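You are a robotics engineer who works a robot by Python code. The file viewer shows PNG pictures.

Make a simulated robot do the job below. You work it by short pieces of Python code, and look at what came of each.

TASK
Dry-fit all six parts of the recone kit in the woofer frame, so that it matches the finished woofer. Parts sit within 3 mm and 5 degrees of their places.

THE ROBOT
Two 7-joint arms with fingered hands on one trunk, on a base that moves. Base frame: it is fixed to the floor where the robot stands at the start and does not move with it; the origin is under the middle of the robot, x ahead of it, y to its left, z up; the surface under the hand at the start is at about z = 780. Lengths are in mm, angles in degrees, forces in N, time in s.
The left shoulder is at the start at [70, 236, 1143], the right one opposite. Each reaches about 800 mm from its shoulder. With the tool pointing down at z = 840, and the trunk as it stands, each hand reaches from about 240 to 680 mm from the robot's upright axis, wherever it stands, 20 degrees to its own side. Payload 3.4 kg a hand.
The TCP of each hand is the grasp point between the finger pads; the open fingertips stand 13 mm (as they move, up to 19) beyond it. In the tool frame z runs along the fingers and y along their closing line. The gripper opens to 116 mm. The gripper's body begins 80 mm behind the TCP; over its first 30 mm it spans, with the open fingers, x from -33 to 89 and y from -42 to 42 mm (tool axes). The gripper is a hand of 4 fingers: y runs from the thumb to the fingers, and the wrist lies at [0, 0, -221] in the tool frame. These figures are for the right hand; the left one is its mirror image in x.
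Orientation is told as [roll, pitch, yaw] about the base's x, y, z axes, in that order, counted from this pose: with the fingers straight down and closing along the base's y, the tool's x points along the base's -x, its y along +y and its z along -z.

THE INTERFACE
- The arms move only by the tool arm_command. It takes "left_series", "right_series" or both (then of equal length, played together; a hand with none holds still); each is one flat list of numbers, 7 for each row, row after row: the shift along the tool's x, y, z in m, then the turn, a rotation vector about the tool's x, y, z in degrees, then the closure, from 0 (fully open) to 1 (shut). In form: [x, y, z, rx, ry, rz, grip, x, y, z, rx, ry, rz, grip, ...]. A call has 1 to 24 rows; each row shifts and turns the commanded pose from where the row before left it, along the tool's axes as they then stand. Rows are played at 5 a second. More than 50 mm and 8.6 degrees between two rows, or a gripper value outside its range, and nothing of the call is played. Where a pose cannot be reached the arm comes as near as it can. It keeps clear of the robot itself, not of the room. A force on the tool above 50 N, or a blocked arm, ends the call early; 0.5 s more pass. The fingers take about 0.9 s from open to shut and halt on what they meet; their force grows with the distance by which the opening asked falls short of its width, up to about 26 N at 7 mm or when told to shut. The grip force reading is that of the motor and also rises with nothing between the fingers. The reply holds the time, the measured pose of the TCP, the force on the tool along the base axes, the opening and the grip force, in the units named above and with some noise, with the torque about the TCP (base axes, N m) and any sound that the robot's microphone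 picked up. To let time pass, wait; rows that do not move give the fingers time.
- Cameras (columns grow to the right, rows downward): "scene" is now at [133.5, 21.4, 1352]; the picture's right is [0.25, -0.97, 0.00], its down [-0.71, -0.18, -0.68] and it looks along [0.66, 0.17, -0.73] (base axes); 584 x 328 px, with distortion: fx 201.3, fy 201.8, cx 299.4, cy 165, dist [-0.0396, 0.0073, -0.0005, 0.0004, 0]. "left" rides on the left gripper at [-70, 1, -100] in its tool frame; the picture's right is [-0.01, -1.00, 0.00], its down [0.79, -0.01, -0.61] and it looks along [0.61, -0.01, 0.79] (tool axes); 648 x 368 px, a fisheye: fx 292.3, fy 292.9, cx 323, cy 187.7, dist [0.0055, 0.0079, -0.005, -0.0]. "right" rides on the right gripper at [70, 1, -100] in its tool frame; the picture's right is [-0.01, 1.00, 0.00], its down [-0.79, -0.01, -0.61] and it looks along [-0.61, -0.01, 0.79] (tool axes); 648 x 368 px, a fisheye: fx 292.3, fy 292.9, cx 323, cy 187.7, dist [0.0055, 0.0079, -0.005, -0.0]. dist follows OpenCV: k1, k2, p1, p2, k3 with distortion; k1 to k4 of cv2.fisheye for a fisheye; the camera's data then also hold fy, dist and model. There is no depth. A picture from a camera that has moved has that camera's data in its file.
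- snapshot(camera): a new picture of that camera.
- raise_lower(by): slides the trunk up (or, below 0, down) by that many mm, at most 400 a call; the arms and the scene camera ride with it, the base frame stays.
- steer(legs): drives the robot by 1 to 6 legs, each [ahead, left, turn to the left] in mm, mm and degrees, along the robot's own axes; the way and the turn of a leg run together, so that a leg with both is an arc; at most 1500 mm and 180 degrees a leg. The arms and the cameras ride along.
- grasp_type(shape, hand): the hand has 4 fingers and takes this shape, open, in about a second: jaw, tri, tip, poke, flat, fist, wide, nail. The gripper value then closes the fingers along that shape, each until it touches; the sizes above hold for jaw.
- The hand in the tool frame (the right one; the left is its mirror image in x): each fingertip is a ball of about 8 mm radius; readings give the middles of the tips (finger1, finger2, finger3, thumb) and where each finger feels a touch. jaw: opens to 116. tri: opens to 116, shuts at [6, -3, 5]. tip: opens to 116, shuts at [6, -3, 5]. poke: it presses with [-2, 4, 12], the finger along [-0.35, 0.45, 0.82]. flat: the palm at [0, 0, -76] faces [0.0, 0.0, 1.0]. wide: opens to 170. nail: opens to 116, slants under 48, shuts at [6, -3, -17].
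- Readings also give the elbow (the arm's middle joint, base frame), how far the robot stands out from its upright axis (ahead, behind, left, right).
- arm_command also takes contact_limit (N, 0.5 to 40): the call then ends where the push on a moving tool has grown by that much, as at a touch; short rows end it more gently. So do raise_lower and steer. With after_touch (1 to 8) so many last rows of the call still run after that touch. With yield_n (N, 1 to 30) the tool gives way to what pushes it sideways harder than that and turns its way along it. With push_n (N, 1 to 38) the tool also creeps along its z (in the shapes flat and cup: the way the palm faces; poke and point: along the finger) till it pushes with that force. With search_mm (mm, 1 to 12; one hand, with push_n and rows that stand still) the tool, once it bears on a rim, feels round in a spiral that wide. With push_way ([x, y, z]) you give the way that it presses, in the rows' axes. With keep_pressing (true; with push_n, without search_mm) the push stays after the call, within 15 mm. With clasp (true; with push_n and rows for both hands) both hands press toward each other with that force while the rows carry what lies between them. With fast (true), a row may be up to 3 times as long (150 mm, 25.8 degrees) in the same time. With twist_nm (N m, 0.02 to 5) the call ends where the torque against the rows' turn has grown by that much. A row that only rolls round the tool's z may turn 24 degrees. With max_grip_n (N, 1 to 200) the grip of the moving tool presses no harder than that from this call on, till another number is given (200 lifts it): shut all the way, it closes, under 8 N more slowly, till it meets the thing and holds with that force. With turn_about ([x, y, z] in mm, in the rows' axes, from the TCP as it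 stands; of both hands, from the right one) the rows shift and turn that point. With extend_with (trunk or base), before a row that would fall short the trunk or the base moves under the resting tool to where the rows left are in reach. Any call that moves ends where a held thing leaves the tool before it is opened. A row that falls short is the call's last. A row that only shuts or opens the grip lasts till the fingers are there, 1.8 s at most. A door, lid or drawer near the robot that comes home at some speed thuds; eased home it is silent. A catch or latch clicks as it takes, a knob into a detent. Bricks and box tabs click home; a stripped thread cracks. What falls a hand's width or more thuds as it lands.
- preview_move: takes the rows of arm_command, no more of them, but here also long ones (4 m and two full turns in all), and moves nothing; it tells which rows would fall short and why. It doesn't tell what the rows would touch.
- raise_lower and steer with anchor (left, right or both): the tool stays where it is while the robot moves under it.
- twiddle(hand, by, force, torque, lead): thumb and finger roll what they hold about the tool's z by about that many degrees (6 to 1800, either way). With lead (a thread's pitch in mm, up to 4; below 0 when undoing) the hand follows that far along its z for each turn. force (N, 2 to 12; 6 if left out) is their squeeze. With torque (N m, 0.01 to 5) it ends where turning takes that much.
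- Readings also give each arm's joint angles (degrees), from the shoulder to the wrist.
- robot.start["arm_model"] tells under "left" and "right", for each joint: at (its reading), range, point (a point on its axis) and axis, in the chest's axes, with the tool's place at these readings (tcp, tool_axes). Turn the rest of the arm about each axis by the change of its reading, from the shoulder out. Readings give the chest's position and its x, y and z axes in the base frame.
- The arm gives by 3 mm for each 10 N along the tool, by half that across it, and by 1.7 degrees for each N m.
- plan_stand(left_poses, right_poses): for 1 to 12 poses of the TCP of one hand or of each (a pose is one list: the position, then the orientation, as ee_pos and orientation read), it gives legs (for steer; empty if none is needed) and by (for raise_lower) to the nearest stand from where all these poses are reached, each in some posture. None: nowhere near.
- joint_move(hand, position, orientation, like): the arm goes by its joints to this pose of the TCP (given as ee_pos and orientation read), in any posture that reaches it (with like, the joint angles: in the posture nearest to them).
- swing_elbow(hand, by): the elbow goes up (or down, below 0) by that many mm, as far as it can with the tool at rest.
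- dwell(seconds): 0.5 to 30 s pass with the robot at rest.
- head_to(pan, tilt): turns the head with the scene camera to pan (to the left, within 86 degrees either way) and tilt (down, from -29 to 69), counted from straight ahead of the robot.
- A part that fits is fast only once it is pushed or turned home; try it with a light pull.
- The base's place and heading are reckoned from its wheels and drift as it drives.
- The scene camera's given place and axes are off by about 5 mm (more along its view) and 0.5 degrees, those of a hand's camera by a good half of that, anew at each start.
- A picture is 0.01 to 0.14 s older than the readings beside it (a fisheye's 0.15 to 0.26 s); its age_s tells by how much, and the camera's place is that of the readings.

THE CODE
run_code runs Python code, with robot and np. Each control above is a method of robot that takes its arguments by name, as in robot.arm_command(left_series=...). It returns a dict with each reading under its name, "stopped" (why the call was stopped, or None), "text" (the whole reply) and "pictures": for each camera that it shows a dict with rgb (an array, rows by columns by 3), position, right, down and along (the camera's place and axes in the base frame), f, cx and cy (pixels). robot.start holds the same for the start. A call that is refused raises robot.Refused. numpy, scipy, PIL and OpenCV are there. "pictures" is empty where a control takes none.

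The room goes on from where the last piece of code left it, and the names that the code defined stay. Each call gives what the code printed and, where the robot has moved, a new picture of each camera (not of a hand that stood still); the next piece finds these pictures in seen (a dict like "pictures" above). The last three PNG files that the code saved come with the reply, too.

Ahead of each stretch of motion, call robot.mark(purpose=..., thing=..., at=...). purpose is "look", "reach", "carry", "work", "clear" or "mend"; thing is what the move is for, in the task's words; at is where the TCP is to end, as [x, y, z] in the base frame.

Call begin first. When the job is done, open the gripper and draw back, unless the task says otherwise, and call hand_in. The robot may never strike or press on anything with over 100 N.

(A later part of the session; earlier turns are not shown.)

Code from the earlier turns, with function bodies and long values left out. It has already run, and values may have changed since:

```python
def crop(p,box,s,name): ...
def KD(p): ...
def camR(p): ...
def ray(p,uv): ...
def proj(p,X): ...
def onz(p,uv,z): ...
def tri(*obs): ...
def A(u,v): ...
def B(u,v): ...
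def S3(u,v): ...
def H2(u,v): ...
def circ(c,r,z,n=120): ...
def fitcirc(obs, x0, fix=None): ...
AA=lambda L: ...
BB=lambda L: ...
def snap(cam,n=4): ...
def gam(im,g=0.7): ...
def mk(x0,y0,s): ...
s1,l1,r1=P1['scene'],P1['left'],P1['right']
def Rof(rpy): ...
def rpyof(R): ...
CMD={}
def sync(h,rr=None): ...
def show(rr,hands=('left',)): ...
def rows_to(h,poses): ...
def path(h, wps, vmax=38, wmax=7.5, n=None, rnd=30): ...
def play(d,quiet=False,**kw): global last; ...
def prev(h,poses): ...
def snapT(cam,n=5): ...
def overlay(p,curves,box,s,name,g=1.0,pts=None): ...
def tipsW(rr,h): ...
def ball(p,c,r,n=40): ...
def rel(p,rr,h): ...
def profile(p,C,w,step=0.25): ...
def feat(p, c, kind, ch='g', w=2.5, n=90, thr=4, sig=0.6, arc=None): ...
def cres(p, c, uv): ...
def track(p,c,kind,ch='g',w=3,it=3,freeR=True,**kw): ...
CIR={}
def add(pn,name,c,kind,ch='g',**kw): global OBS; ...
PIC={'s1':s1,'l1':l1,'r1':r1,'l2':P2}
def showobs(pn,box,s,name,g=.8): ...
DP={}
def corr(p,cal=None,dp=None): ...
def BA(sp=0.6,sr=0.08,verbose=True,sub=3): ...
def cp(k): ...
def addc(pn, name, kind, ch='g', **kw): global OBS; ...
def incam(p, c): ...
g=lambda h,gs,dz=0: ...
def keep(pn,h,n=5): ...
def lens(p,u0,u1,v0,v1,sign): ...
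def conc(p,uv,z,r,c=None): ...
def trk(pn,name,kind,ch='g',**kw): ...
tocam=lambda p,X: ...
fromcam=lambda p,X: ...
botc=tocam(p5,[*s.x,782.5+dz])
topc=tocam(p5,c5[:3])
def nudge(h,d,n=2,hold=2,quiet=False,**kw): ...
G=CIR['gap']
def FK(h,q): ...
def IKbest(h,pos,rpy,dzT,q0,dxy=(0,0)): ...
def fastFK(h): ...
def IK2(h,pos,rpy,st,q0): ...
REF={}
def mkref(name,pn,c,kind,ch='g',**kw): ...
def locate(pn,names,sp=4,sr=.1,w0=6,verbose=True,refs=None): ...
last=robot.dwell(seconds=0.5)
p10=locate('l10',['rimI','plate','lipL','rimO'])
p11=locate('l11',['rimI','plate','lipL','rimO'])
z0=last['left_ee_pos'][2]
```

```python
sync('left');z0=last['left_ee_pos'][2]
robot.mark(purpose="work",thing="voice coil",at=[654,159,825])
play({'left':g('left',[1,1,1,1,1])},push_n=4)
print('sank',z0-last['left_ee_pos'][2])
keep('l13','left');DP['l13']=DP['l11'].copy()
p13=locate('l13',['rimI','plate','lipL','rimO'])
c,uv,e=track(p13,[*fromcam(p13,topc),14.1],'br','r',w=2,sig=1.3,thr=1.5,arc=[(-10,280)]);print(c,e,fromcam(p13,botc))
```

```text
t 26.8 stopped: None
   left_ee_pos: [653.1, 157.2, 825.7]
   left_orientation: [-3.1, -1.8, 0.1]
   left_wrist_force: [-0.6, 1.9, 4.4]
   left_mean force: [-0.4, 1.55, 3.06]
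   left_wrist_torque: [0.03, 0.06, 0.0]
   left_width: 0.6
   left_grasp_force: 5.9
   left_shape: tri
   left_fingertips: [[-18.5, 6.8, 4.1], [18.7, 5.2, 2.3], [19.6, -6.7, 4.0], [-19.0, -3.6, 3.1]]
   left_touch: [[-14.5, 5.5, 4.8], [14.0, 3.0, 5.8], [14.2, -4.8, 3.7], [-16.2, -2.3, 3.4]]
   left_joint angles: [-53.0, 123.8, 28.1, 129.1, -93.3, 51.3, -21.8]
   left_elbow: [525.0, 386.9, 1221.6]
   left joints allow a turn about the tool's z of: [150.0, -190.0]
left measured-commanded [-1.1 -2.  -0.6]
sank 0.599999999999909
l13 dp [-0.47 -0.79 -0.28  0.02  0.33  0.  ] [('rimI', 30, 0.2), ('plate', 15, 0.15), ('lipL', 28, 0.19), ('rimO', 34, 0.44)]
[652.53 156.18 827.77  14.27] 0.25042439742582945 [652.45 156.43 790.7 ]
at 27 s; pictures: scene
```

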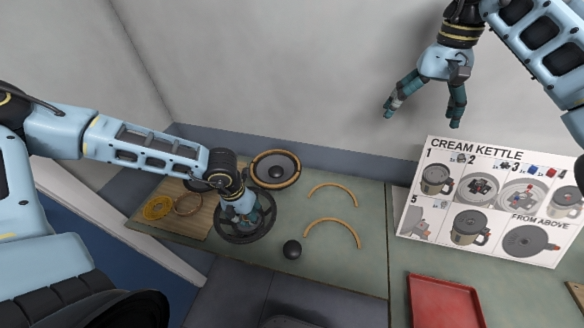

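```python
crop(gam(PIC['l5']['rgb'],.7),(0,0,130,180),7,'a.png')
crop(gam(PIC['l4']['rgb'],.7),(100,90,260,230),8,'b.png')
PIC['s2']=snapT('scene',8)[0]
crop(gam(PIC['s2']['rgb'],.7),(130,130,370,270),6,'c.png')
```

```text
at 27 s; pictures: a.png, b.png, c.png
```

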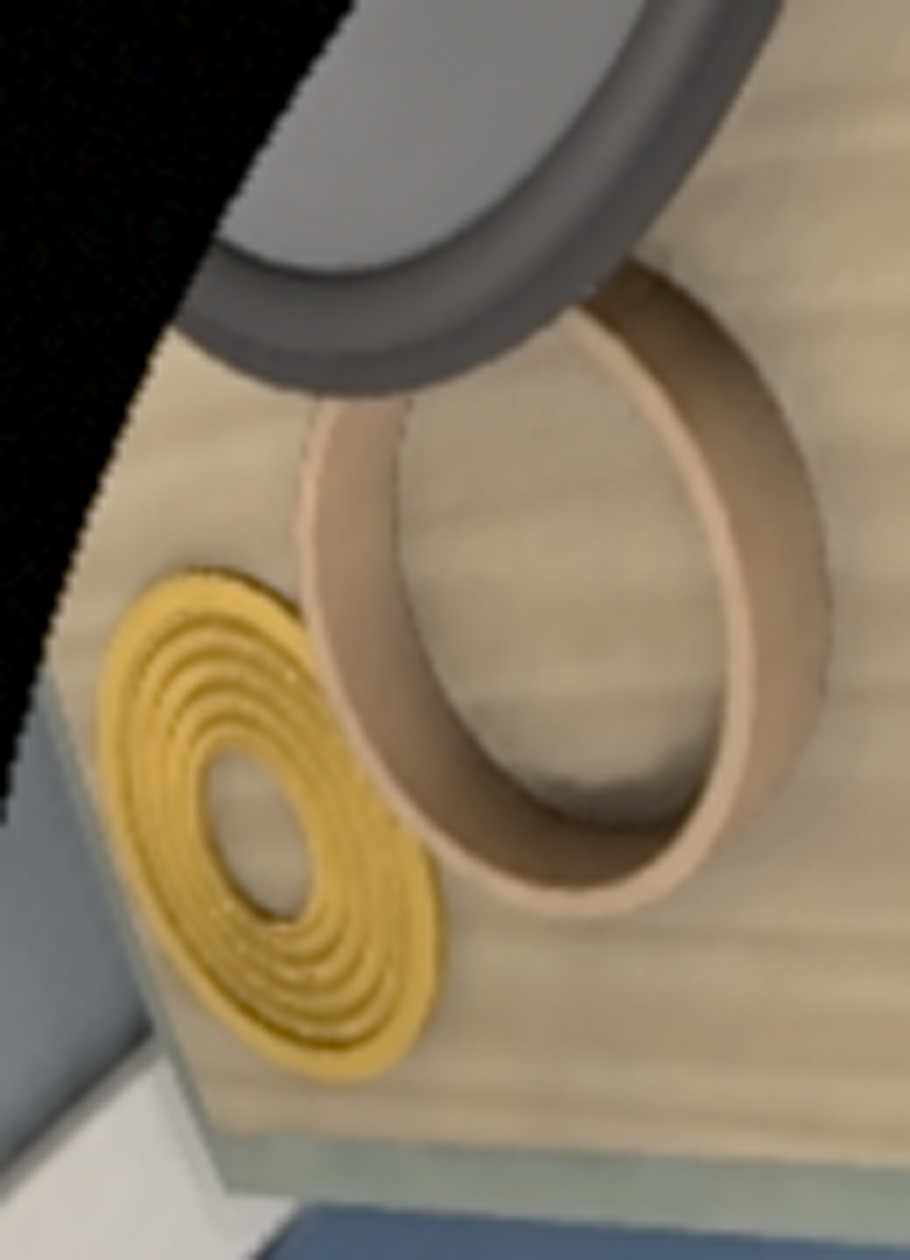

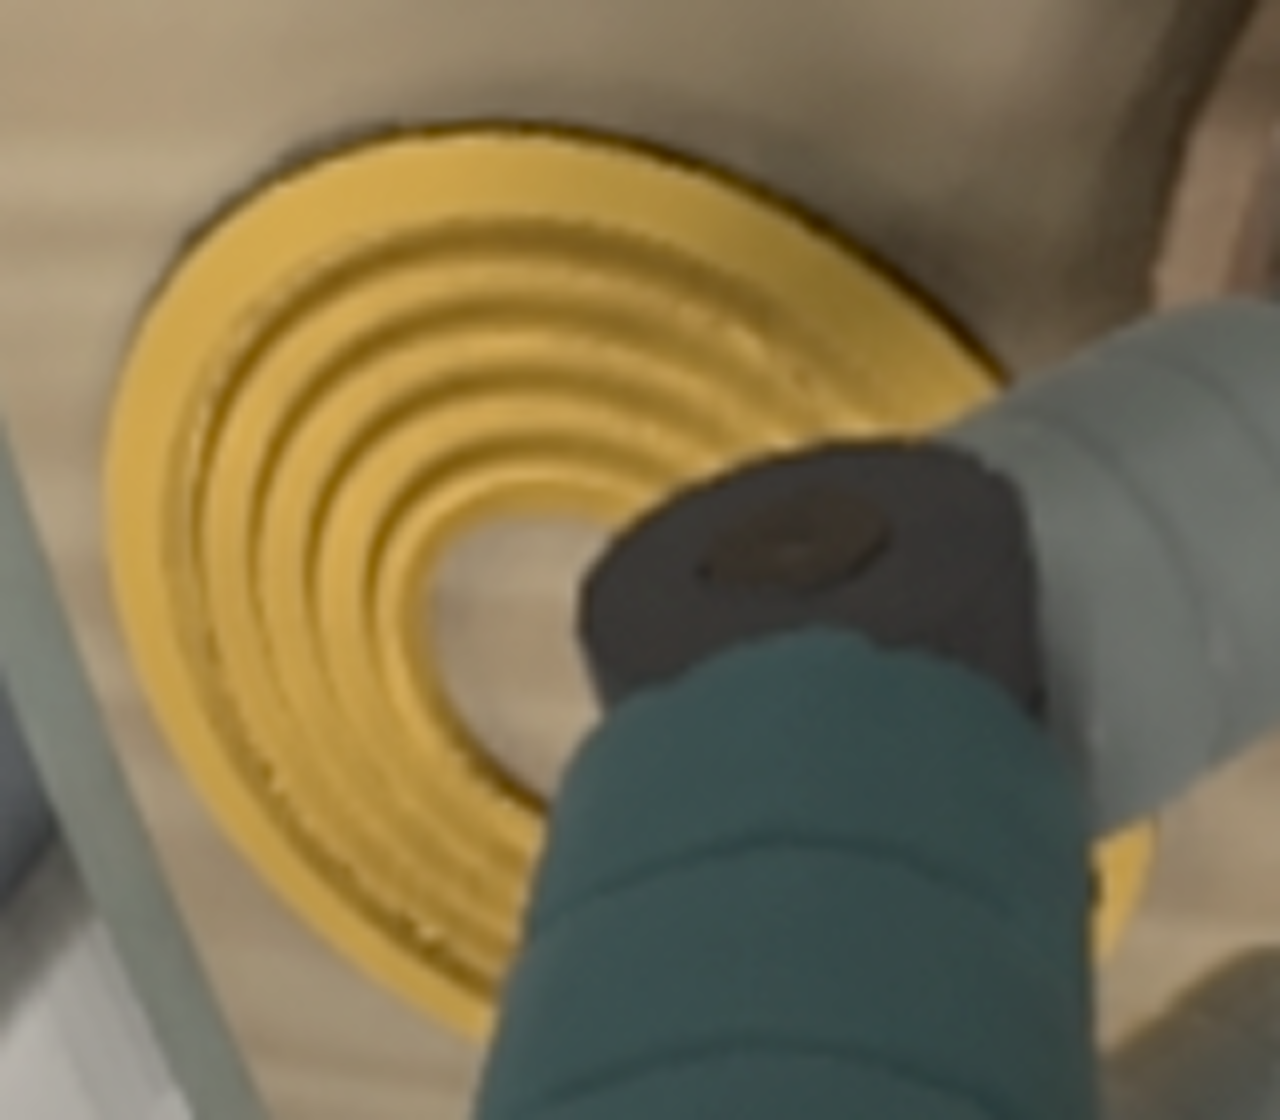

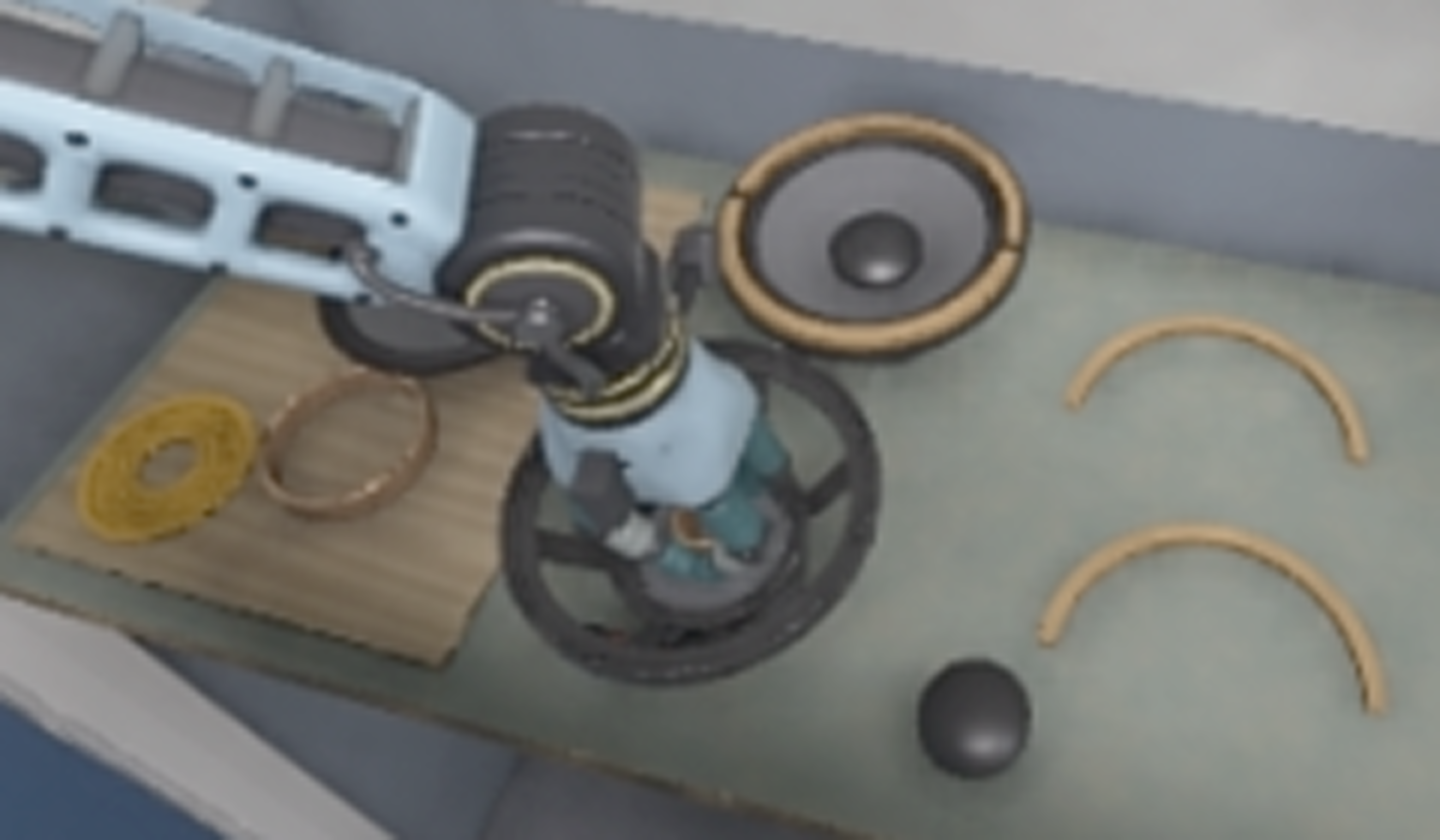

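```python
sync('left');CMD['left']['g']=1.0
robot.mark(purpose="clear",thing="voice coil",at=[653,158,890])
p=CMD['left']['p'].copy();R=CMD['left']['R'].copy()
pl=[(p,R,0.85),(p,R,0.68),(p+[0,0,1],R,0.62)]
save=dict(CMD['left']);CMD['left']=dict(p=p+[0,0,1],R=R,g=0.62)
pl+=path('left',[([653,158,860],rpyof(R),0.6),([653,160,905],[0,0,-5],0.5)],vmax=25)
CMD['left']=save
prev('left',pl)
play({'left':pl+[pl[-1]]*2})
keep('l14','left');crop(gam(PIC['l14']['rgb'],.6),(160,0,490,250),4,'a.png')
pl=path('left',[([652,400,905],[0,0,-50],0.2),([652.4,473.6,845],[0,0,-60],0.0)]);prev('left',pl)
```

```text
every row is in reach
left fingertips at the last pose, as now bent (base frame): [[673.0, 166.0, 900.0], [635.0, 168.0, 901.0], [634.0, 156.0, 900.0], [672.0, 155.0, 901.0]]
t 30.4 stopped: None
   left_ee_pos: [653.1, 163.2, 903.7]
   left_orientation: [-0.3, 0.0, -5.0]
   left_wrist_force: [-0.5, 0.9, 1.2]
   left_mean force: [-0.71, 0.3, 0.7]
   left_wrist_torque: [-0.03, -0.01, -0.02]
   left_width: 58.0
   left_grasp_force: 0.1
   left_shape: tri
   left_fingertips: [[-19.6, 37.5, 5.2], [19.3, 36.5, 5.3], [18.8, -37.4, 4.0], [-17.6, -36.3, 5.0]]
   left_joint angles: [-39.8, 121.5, 31.3, 131.1, -79.5, 64.9, -32.7]
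   left_elbow: [495.5, 395.5, 1249.8]
   left joints allow a turn about the tool's z of: [140.0, -210.0]
left measured-commanded [ 0.1  3.2 -1.3]
every row is in reach
left fingertips at the last pose, as now bent (base frame): [[695.0, 477.0, 839.0], [676.0, 510.0, 839.0], [612.0, 473.0, 839.0], [630.0, 441.0, 839.0]]
at 30 s; pictures: scene, left, a.png
```

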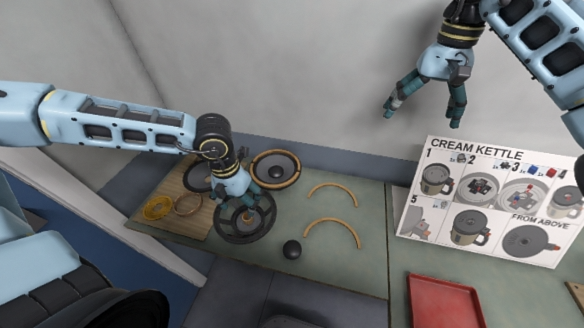

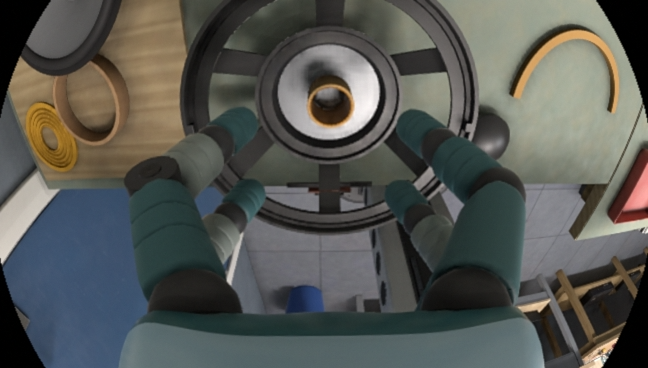

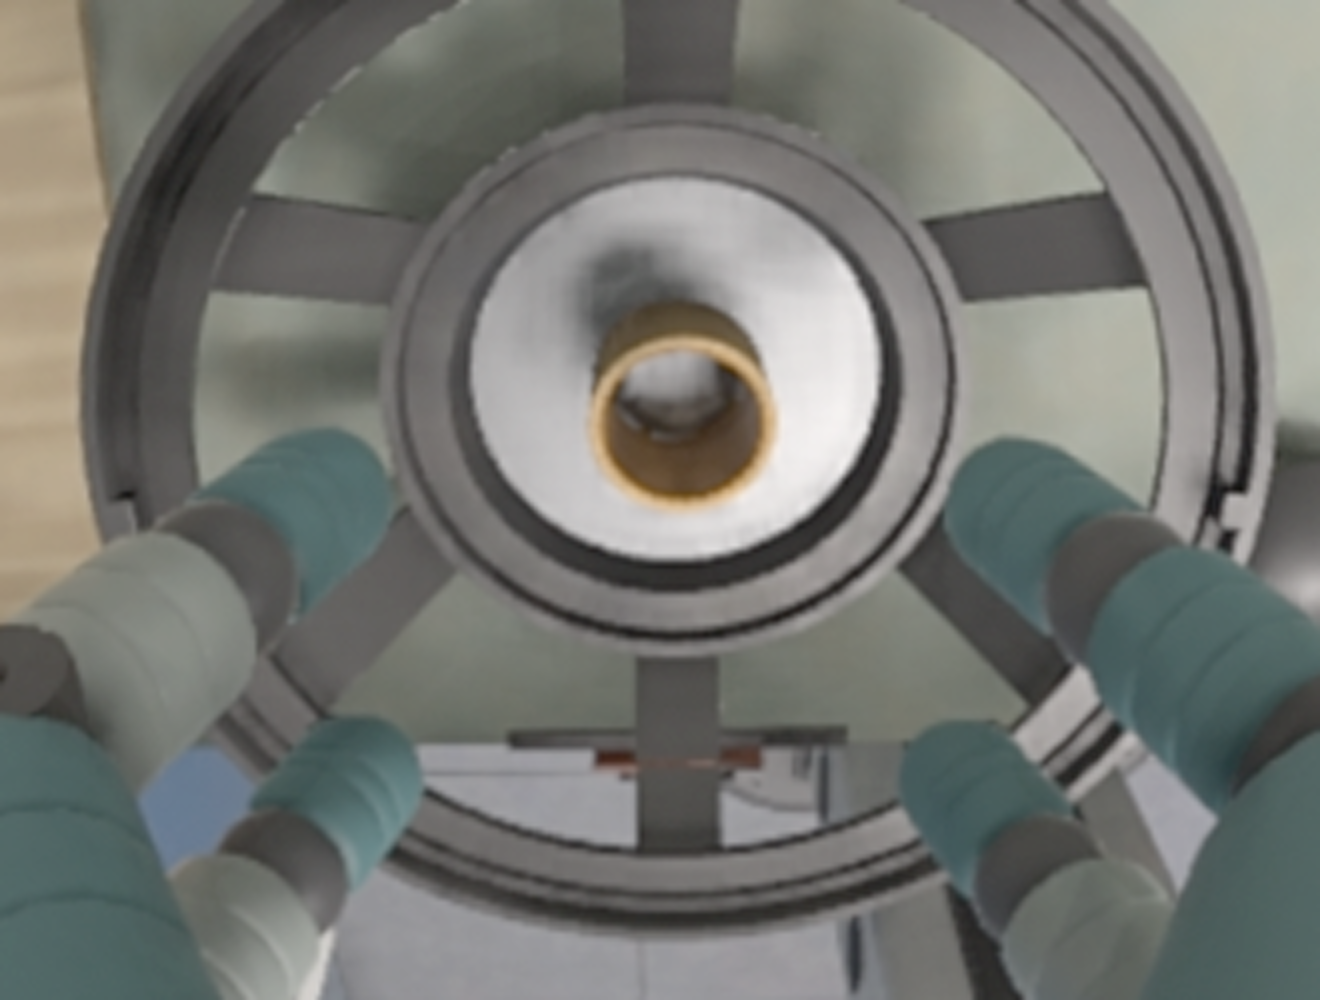

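```python
sync('left')
robot.mark(purpose="reach",thing="spider",at=[652,474,835])
last=robot.grasp_type(shape='nail',hand='left');show(last);CMD['left']['g']=0.
pl=path('left',[([652,420,900],[0,0,-55],0.0),([652.4,473.6,835],[0,0,-60],0.0)],rnd=50);prev('left',pl)
play({'left':pl+[pl[-1]]*3})
keep('l15','left');crop(gam(PIC['l15']['rgb'],.7),(120,0,530,250),4,'a.png')
```

```text
t 31.3 stopped: None
   left_ee_pos: [653.1, 163.2, 903.7]
   left_orientation: [-0.2, 0.0, -5.0]
   left_wrist_force: [-0.8, 0.0, 0.1]
   left_wrist_torque: [0.01, 0.0, -0.04]
   left_width: 116.0
   left_grasp_force: 0.1
   left_shape: nail
   left_fingertips: [[-19.3, 65.3, 4.8], [18.7, 65.6, 4.7], [18.7, -65.3, 5.4], [-18.0, -65.4, 6.0]]
   left_joint angles: [-39.9, 121.5, 31.3, 131.1, -79.5, 64.9, -32.6]
   left_elbow: [495.5, 395.5, 1249.8]
every row is in reach
left fingertips at the last pose, as now bent (base frame): [[719.0, 488.0, 832.0], [700.0, 521.0, 832.0], [587.0, 456.0, 831.0], [606.0, 424.0, 831.0]]
t 34.6 stopped: None
   left_ee_pos: [653.7, 473.3, 835.8]
   left_orientation: [0.2, 0.0, -59.8]
   left_wrist_force: [-0.6, -0.7, 0.3]
   left_mean force: [0.18, 0.33, -0.23]
   left_wrist_torque: [0.01, 0.0, -0.02]
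   left_width: 116.0
   left_grasp_force: 0.2
   left_shape: nail
   left_fingertips: [[-19.3, 65.9, 5.1], [19.4, 66.5, 4.6], [19.2, -65.9, 4.9], [-18.8, -66.1, 4.9]]
   left_joint angles: [-33.0, 65.4, 36.1, 98.8, -110.2, 93.3, -150.7]
   left_elbow: [347.0, 440.4, 1048.7]
   left joints allow a turn about the tool's z of: [20.0, -330.0]
left measured-commanded [ 1.3 -0.3  0.8]
at 35 s; pictures: scene, left, a.png
```

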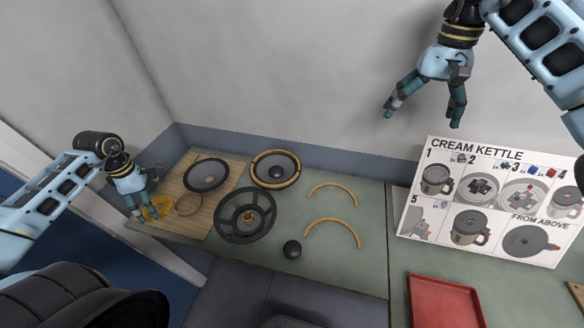

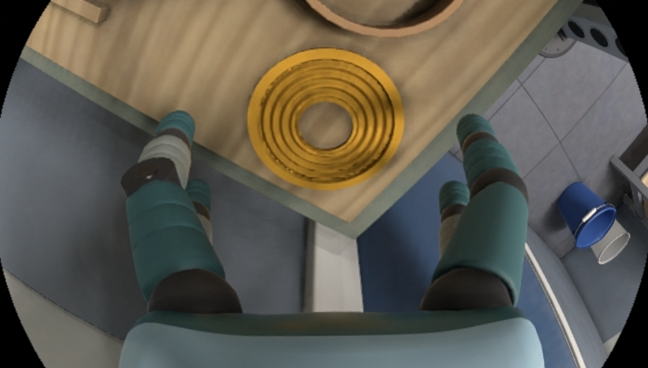

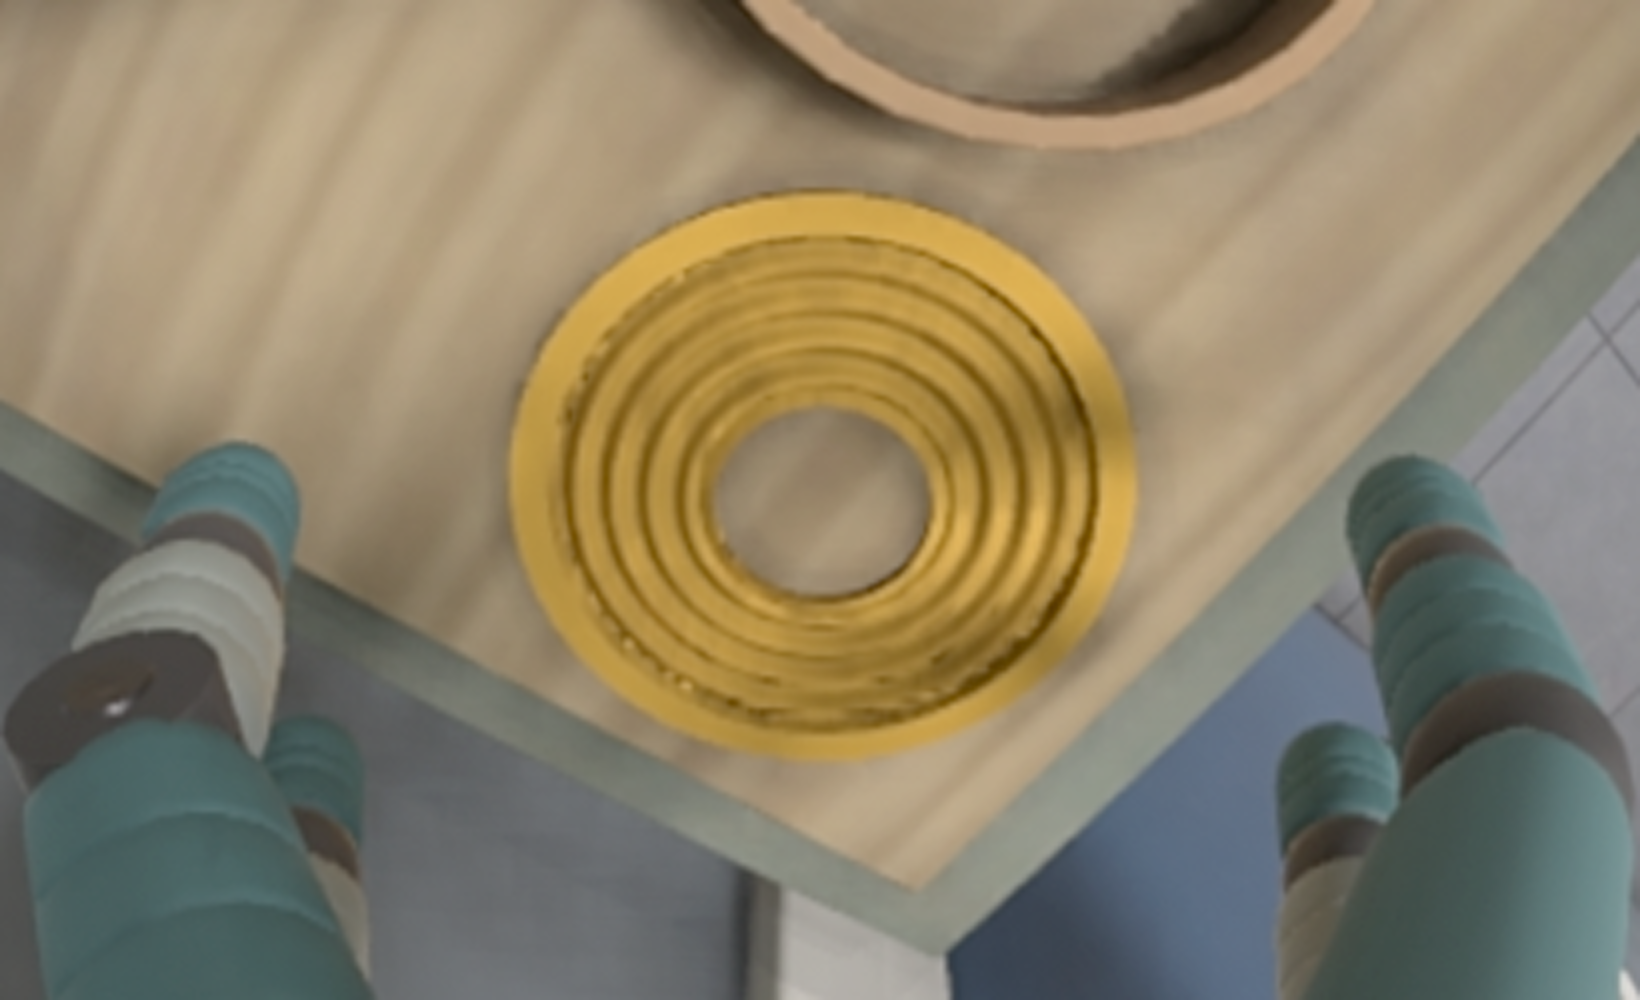

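```python
print(last['stands out'],last['robot x, y, heading'])
p15=cp('l15')
cO,uv,e=track(p15,CIR['spO'],'dn','y',w=6);print('outer',cO,e,len(uv))
cI,uv,e=track(p15,CIR['spI'],'up','y',w=6);print('hole',cI,e,len(uv))
# the grip's middle as seen with the coil (camera axes), and the tool's z in camera axes
p4=cp('l4');gripc=tocam(p4,[676.7,381.85,817.7]);zc=camR(p4).T@PIC['l4']['ee'][1][:,2]
def tcp_of(p):return fromcam(p,gripc)
print('grip middle now',tcp_of(p15),'ee',last['left_ee_pos'],'z axis',camR(p15)@zc)
for k in['l2','l4','l5','l10','l11','l13','l14','l15']:
    if 'ee' in PIC[k]:print(k,tcp_of(corr(PIC[k]))-PIC[k]['ee'][0])
f=mk(120,0,4)
print('mat corner/edges',onz(p15,f([(917,888),(0,402),(1640,140)]),782),'table',onz(p15,f([(945,955),(0,470)]),780))
print('batten',onz(p15,[(101,22),(108,12),(52,3)],790))
print('handle free end',*tri((s1,(54,203)),(s1,(54,203))) if 0 else onz(s1,[(54,203),(108,166)],1024))
crop(gam(snapT('scene')[0]['rgb'],.7),(0,100,300,328),5,'a.png')
```

```text
[604.0, 263.0, 617.0, 371.0] [268.9, -46.3, -5.0]
outer [650.13 474.11 784.12  45.62] 0.12683914179419406 90
hole [650.04 474.2  783.5   15.69] 0.25912389466045643 86
grip middle now [651.72 471.88 836.77] ee [653.7, 473.3, 835.8] z axis [ 0.  0. -1.]
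l4 [-1.44 -1.08  0.05]
l5 [-0.06 -2.11 -0.69]
l10 [ 0.35 -2.32  0.21]
l11 [-0.12 -3.4   1.12]
l13 [0.39 0.78 0.28]
l14 [-0.32 -2.43 -0.4 ]
l15 [-1.98 -1.42  0.97]
mat corner/edges [[595.74 531.35 782.  ]
 [776.74 519.74 782.  ]
 [581.11 355.23 782.  ]] table [[579.37 545.41 780.  ]
 [775.59 533.68 780.  ]]
batten [[798.16 471.68 790.  ]
 [794.79 464.57 790.  ]
 [845.17 471.26 790.  ]]
handle free end [ 371.65  537.54 1024.  ] [ 480.58  531.77 1024.  ]
at 35 s; pictures: a.png
```

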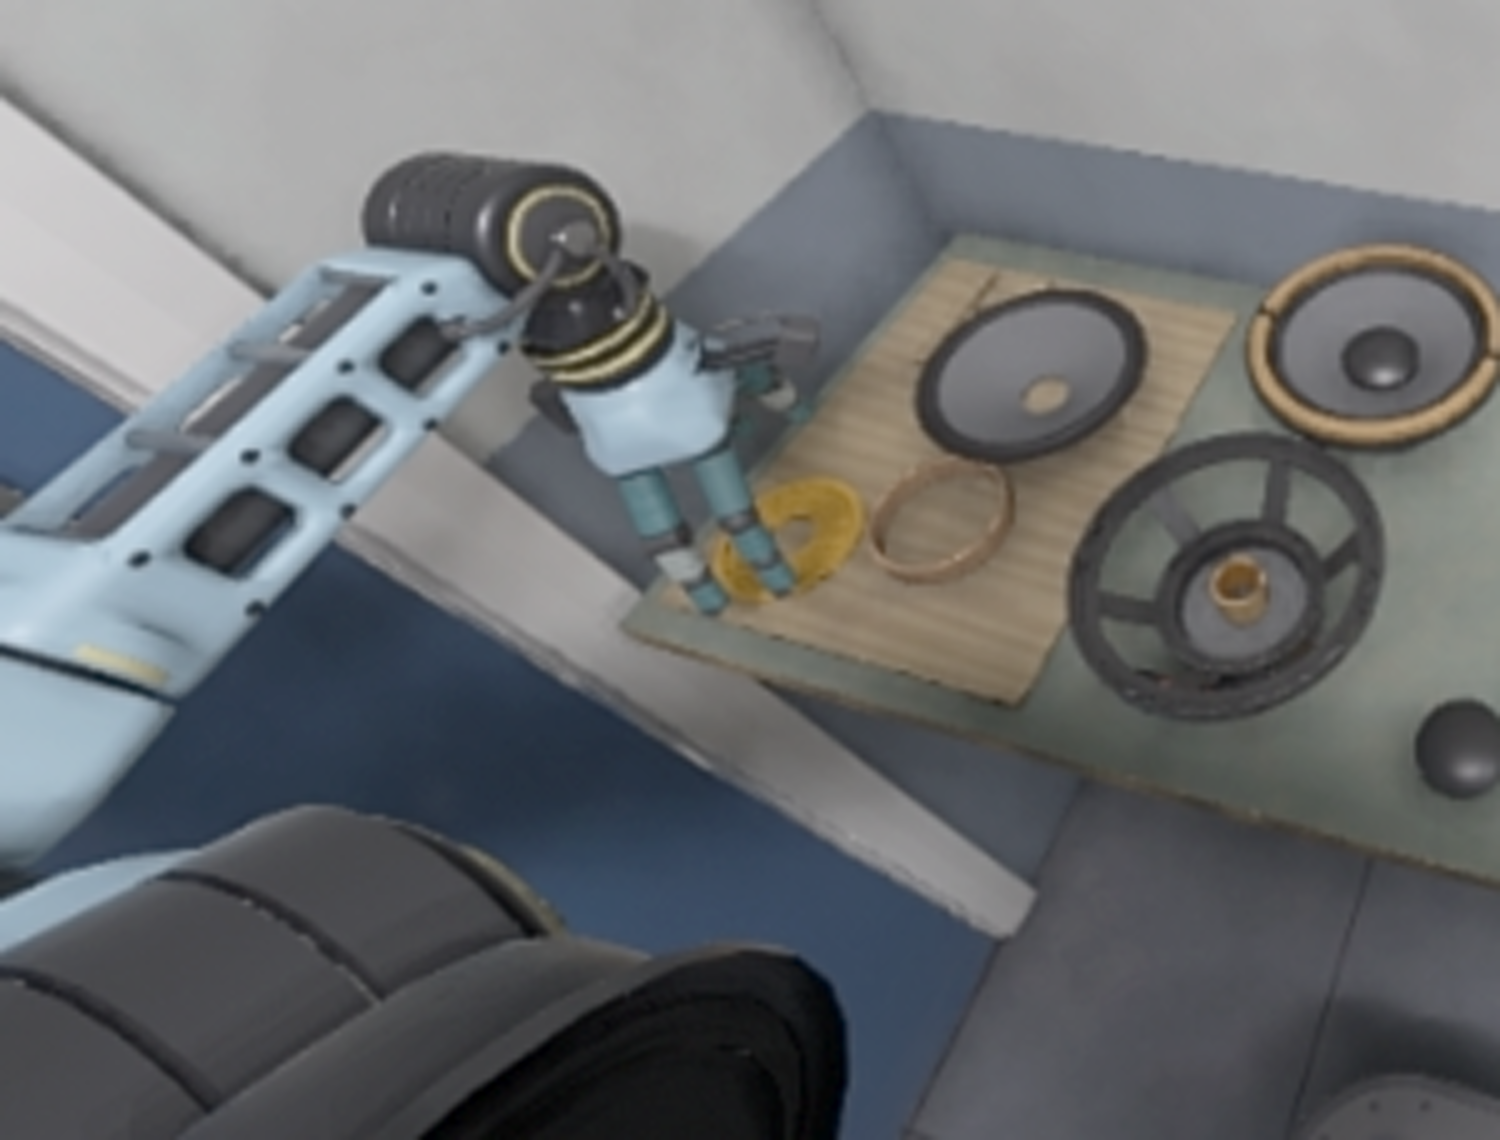

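```python
p=CMD['left']['p']+[-1.6,2.2,0]
pl=path('left',[([p[0],p[1],808],None,0.18),([p[0],p[1],788],None,0.18)],n=12,rnd=0)
play({'left':pl},contact_limit=3)
keep('l16','left');crop(gam(PIC['l16']['rgb'],.7),(120,0,530,280),4,'a.png')
```

```text
t 37.4 stopped: stopped in row 12 (left hand): the force on the tool changed by as much as was asked; the commanded pose now lies on the row's line, as far along as the tool got
   left_ee_pos: [651.1, 475.5, 797.8]
   left_orientation: [0.2, 0.1, -59.8]
   left_wrist_force: [0.3, 0.2, 0.1]
   left_wrist_torque: [-0.05, -0.02, -0.03]
   left_width: 97.0
   left_grasp_force: 0.0
   left_shape: nail
   left_fingertips: [[-18.9, 57.1, 3.7], [19.1, 58.9, 4.8], [19.0, -58.1, 4.5], [-17.8, -56.6, 4.9]]
   left_joint angles: [-32.6, 65.2, 30.1, 96.0, -111.3, 87.2, -151.5]
   left_elbow: [348.0, 440.3, 1047.3]
   left joints allow a turn about the tool's z of: [20.0, -350.0]
   stopped in row 12 (left hand): the force on the tool changed by as much as was asked; the commanded pose now lies on the row's line, as far along as the tool got
left measured-commanded [ 0.3 -0.3  9.8]
at 37 s; pictures: scene, left, a.png
```

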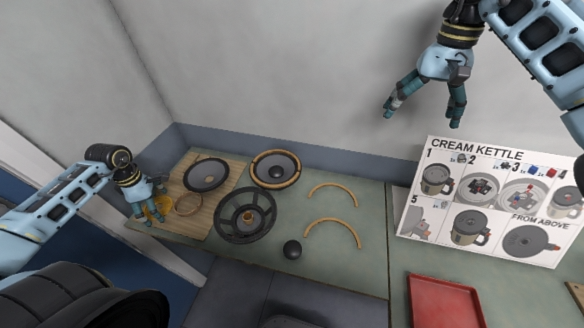

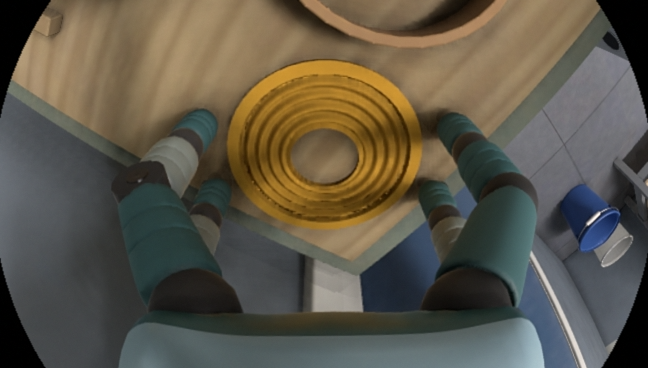

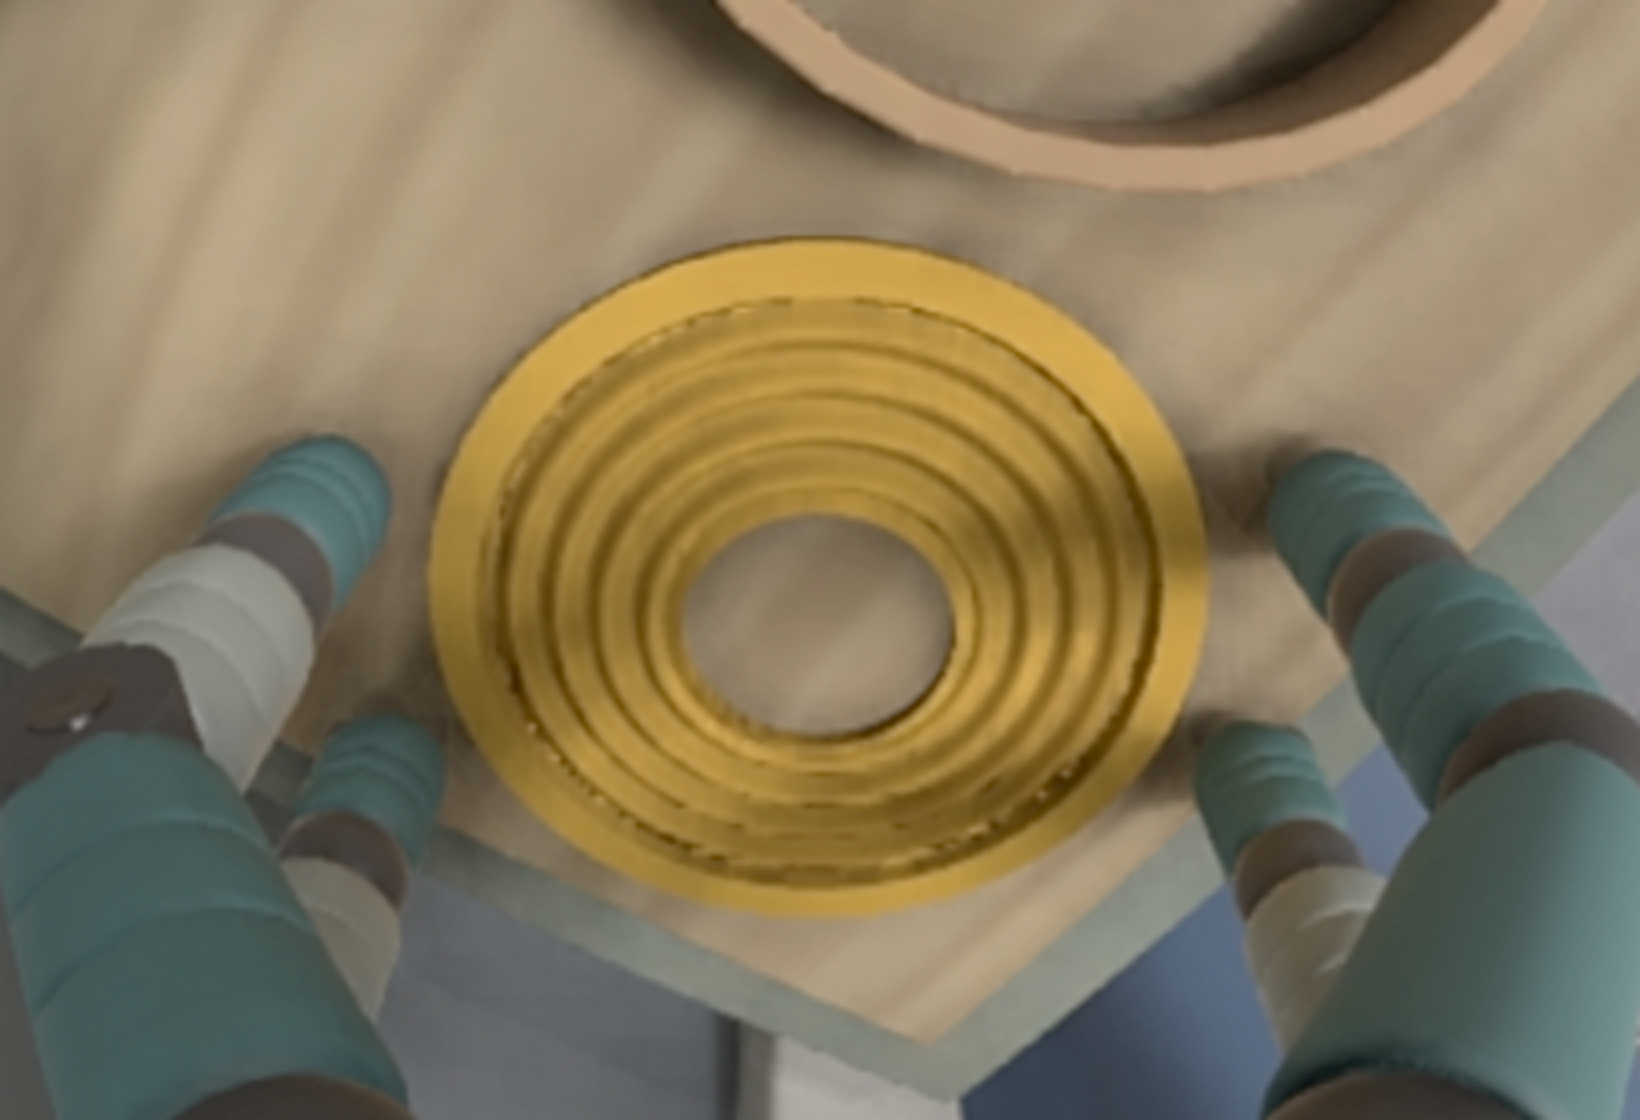

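```python
sync('left');CMD['left']['g']=0.18
play({'left':g('left',[0.18,0.18,0.18,1.0])},push_n=3,max_grip_n=5)
keep('l17','left');crop(gam(PIC['l17']['rgb'],.7),(120,0,530,280),4,'a.png')
```

```text
t 38.9 stopped: None
   left_ee_pos: [652.9, 474.7, 798.9]
   left_orientation: [0.1, 0.0, -59.9]
   left_wrist_force: [-0.3, -0.1, 4.5]
   left_mean force: [-0.32, -0.2, 2.92]
   left_wrist_torque: [-0.06, 0.08, -0.07]
   left_width: 75.0
   left_grasp_force: 0.0
   left_shape: nail
   left_fingertips: [[-18.9, 45.3, 4.9], [19.4, 48.0, 3.5], [19.0, -46.7, 4.0], [-17.9, -48.0, 4.6]]
   left_touch: [[-16.1, 40.5, 9.7], [19.1, 52.4, 12.3], [17.7, -42.7, 9.6], [-18.9, -53.1, 11.1]]
   left_joint angles: [-32.3, 65.4, 29.5, 95.6, -111.1, 86.8, -151.5]
   left_elbow: [347.1, 439.1, 1047.6]
   left joints allow a turn about the tool's z of: [20.0, -350.0]
left measured-commanded [ 1.8 -0.8  1.1]
at 39 s; pictures: scene, left, a.png
```

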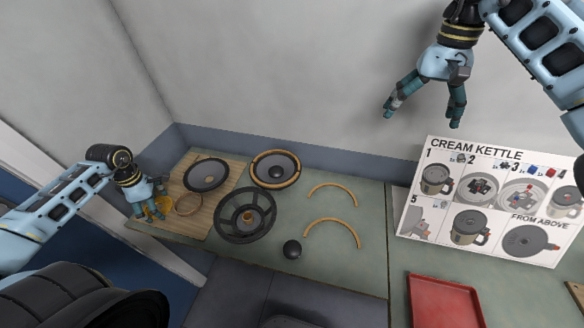

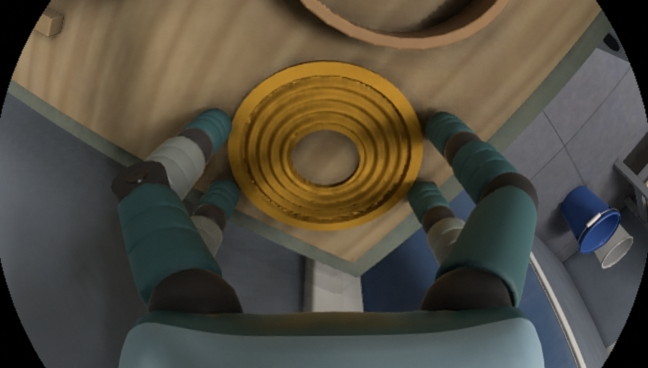

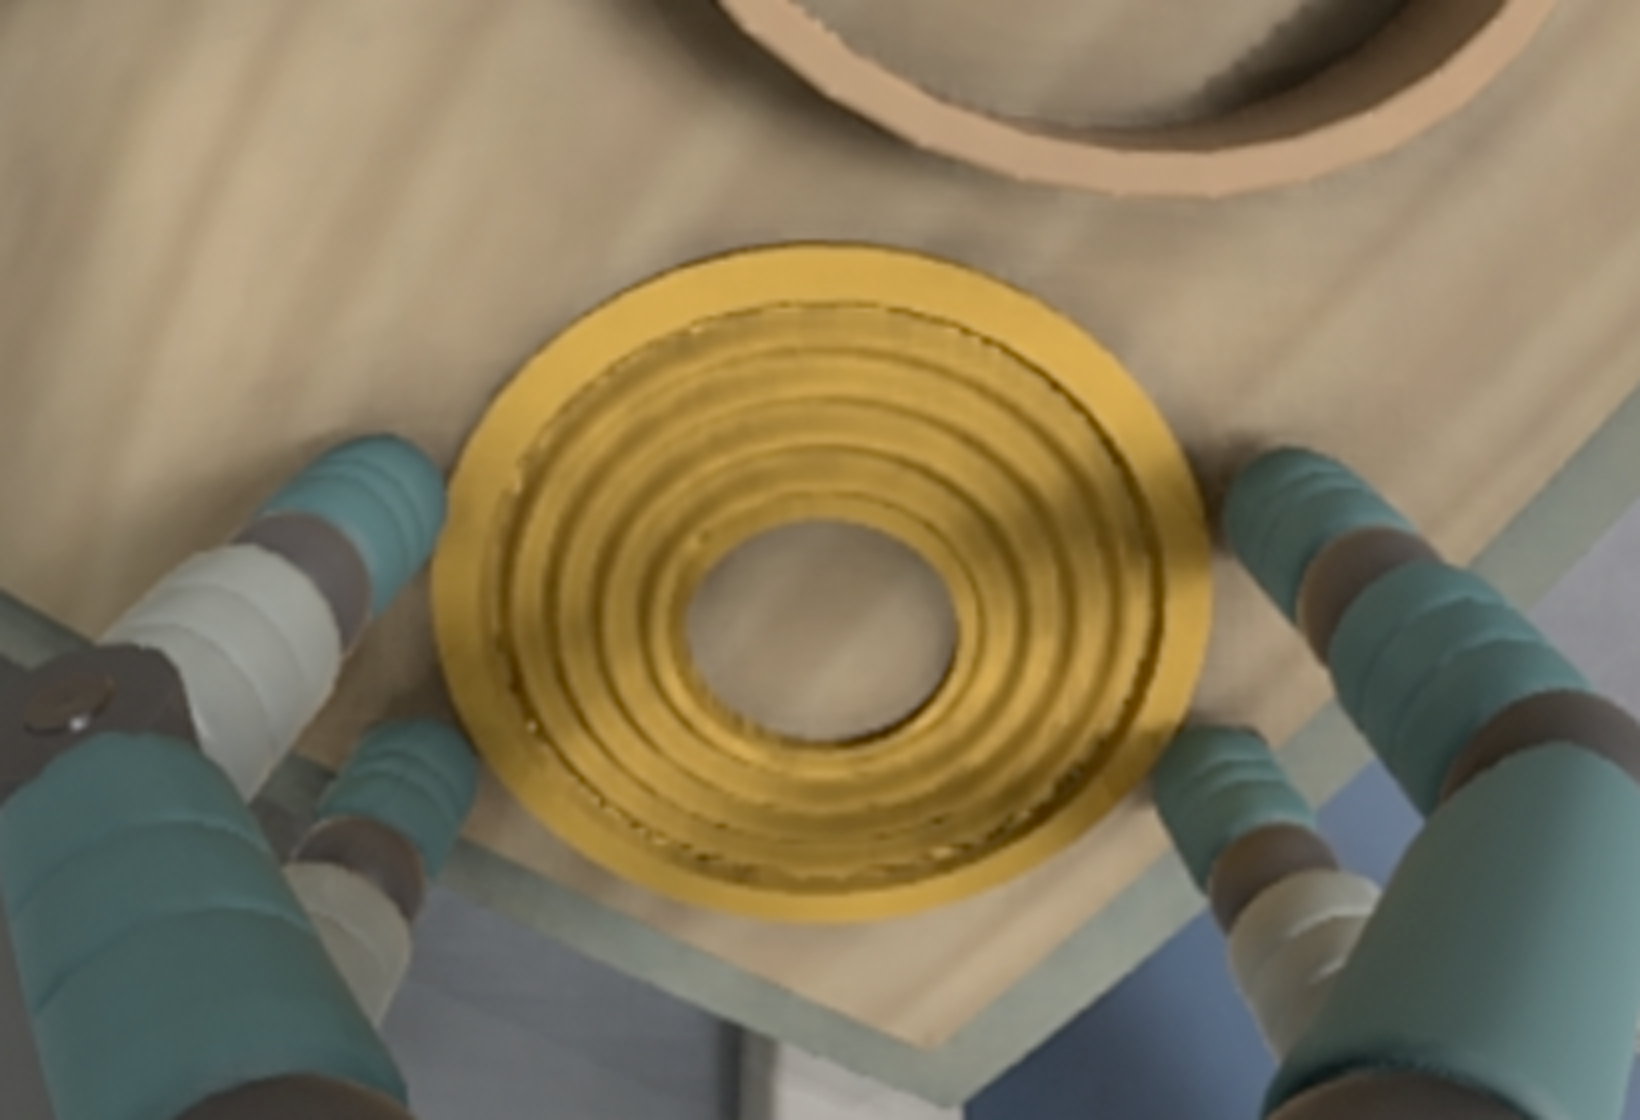

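```python
last=robot.dwell(seconds=0.8);show(last)
keep('l18','left');crop(gam(PIC['l18']['rgb'],.7),(120,0,530,280),4,'a.png')
```

```text
t 39.7 stopped: None
   left_ee_pos: [652.9, 474.6, 799.2]
   left_orientation: [0.3, 0.1, -59.8]
   left_wrist_force: [0.1, 0.2, 3.0]
   left_mean force: [0.03, 0.17, 4.59]
   left_wrist_torque: [0.07, -0.05, 0.03]
   left_width: 68.6
   left_grasp_force: 4.5
   left_shape: nail
   left_fingertips: [[-19.0, 39.5, 1.3], [18.8, 40.1, 2.6], [18.5, -40.3, 1.0], [-19.0, -39.0, 2.1]]
   left_touch: [[-14.0, 42.0, 9.6], [16.5, 41.1, 10.2], [13.6, -42.9, 9.9], [-16.3, -40.2, 10.2]]
   left_joint angles: [-32.5, 65.2, 29.7, 96.0, -111.4, 86.8, -151.3]
   left_elbow: [345.9, 436.0, 1044.0]
at 40 s; pictures: scene, left, a.png
```

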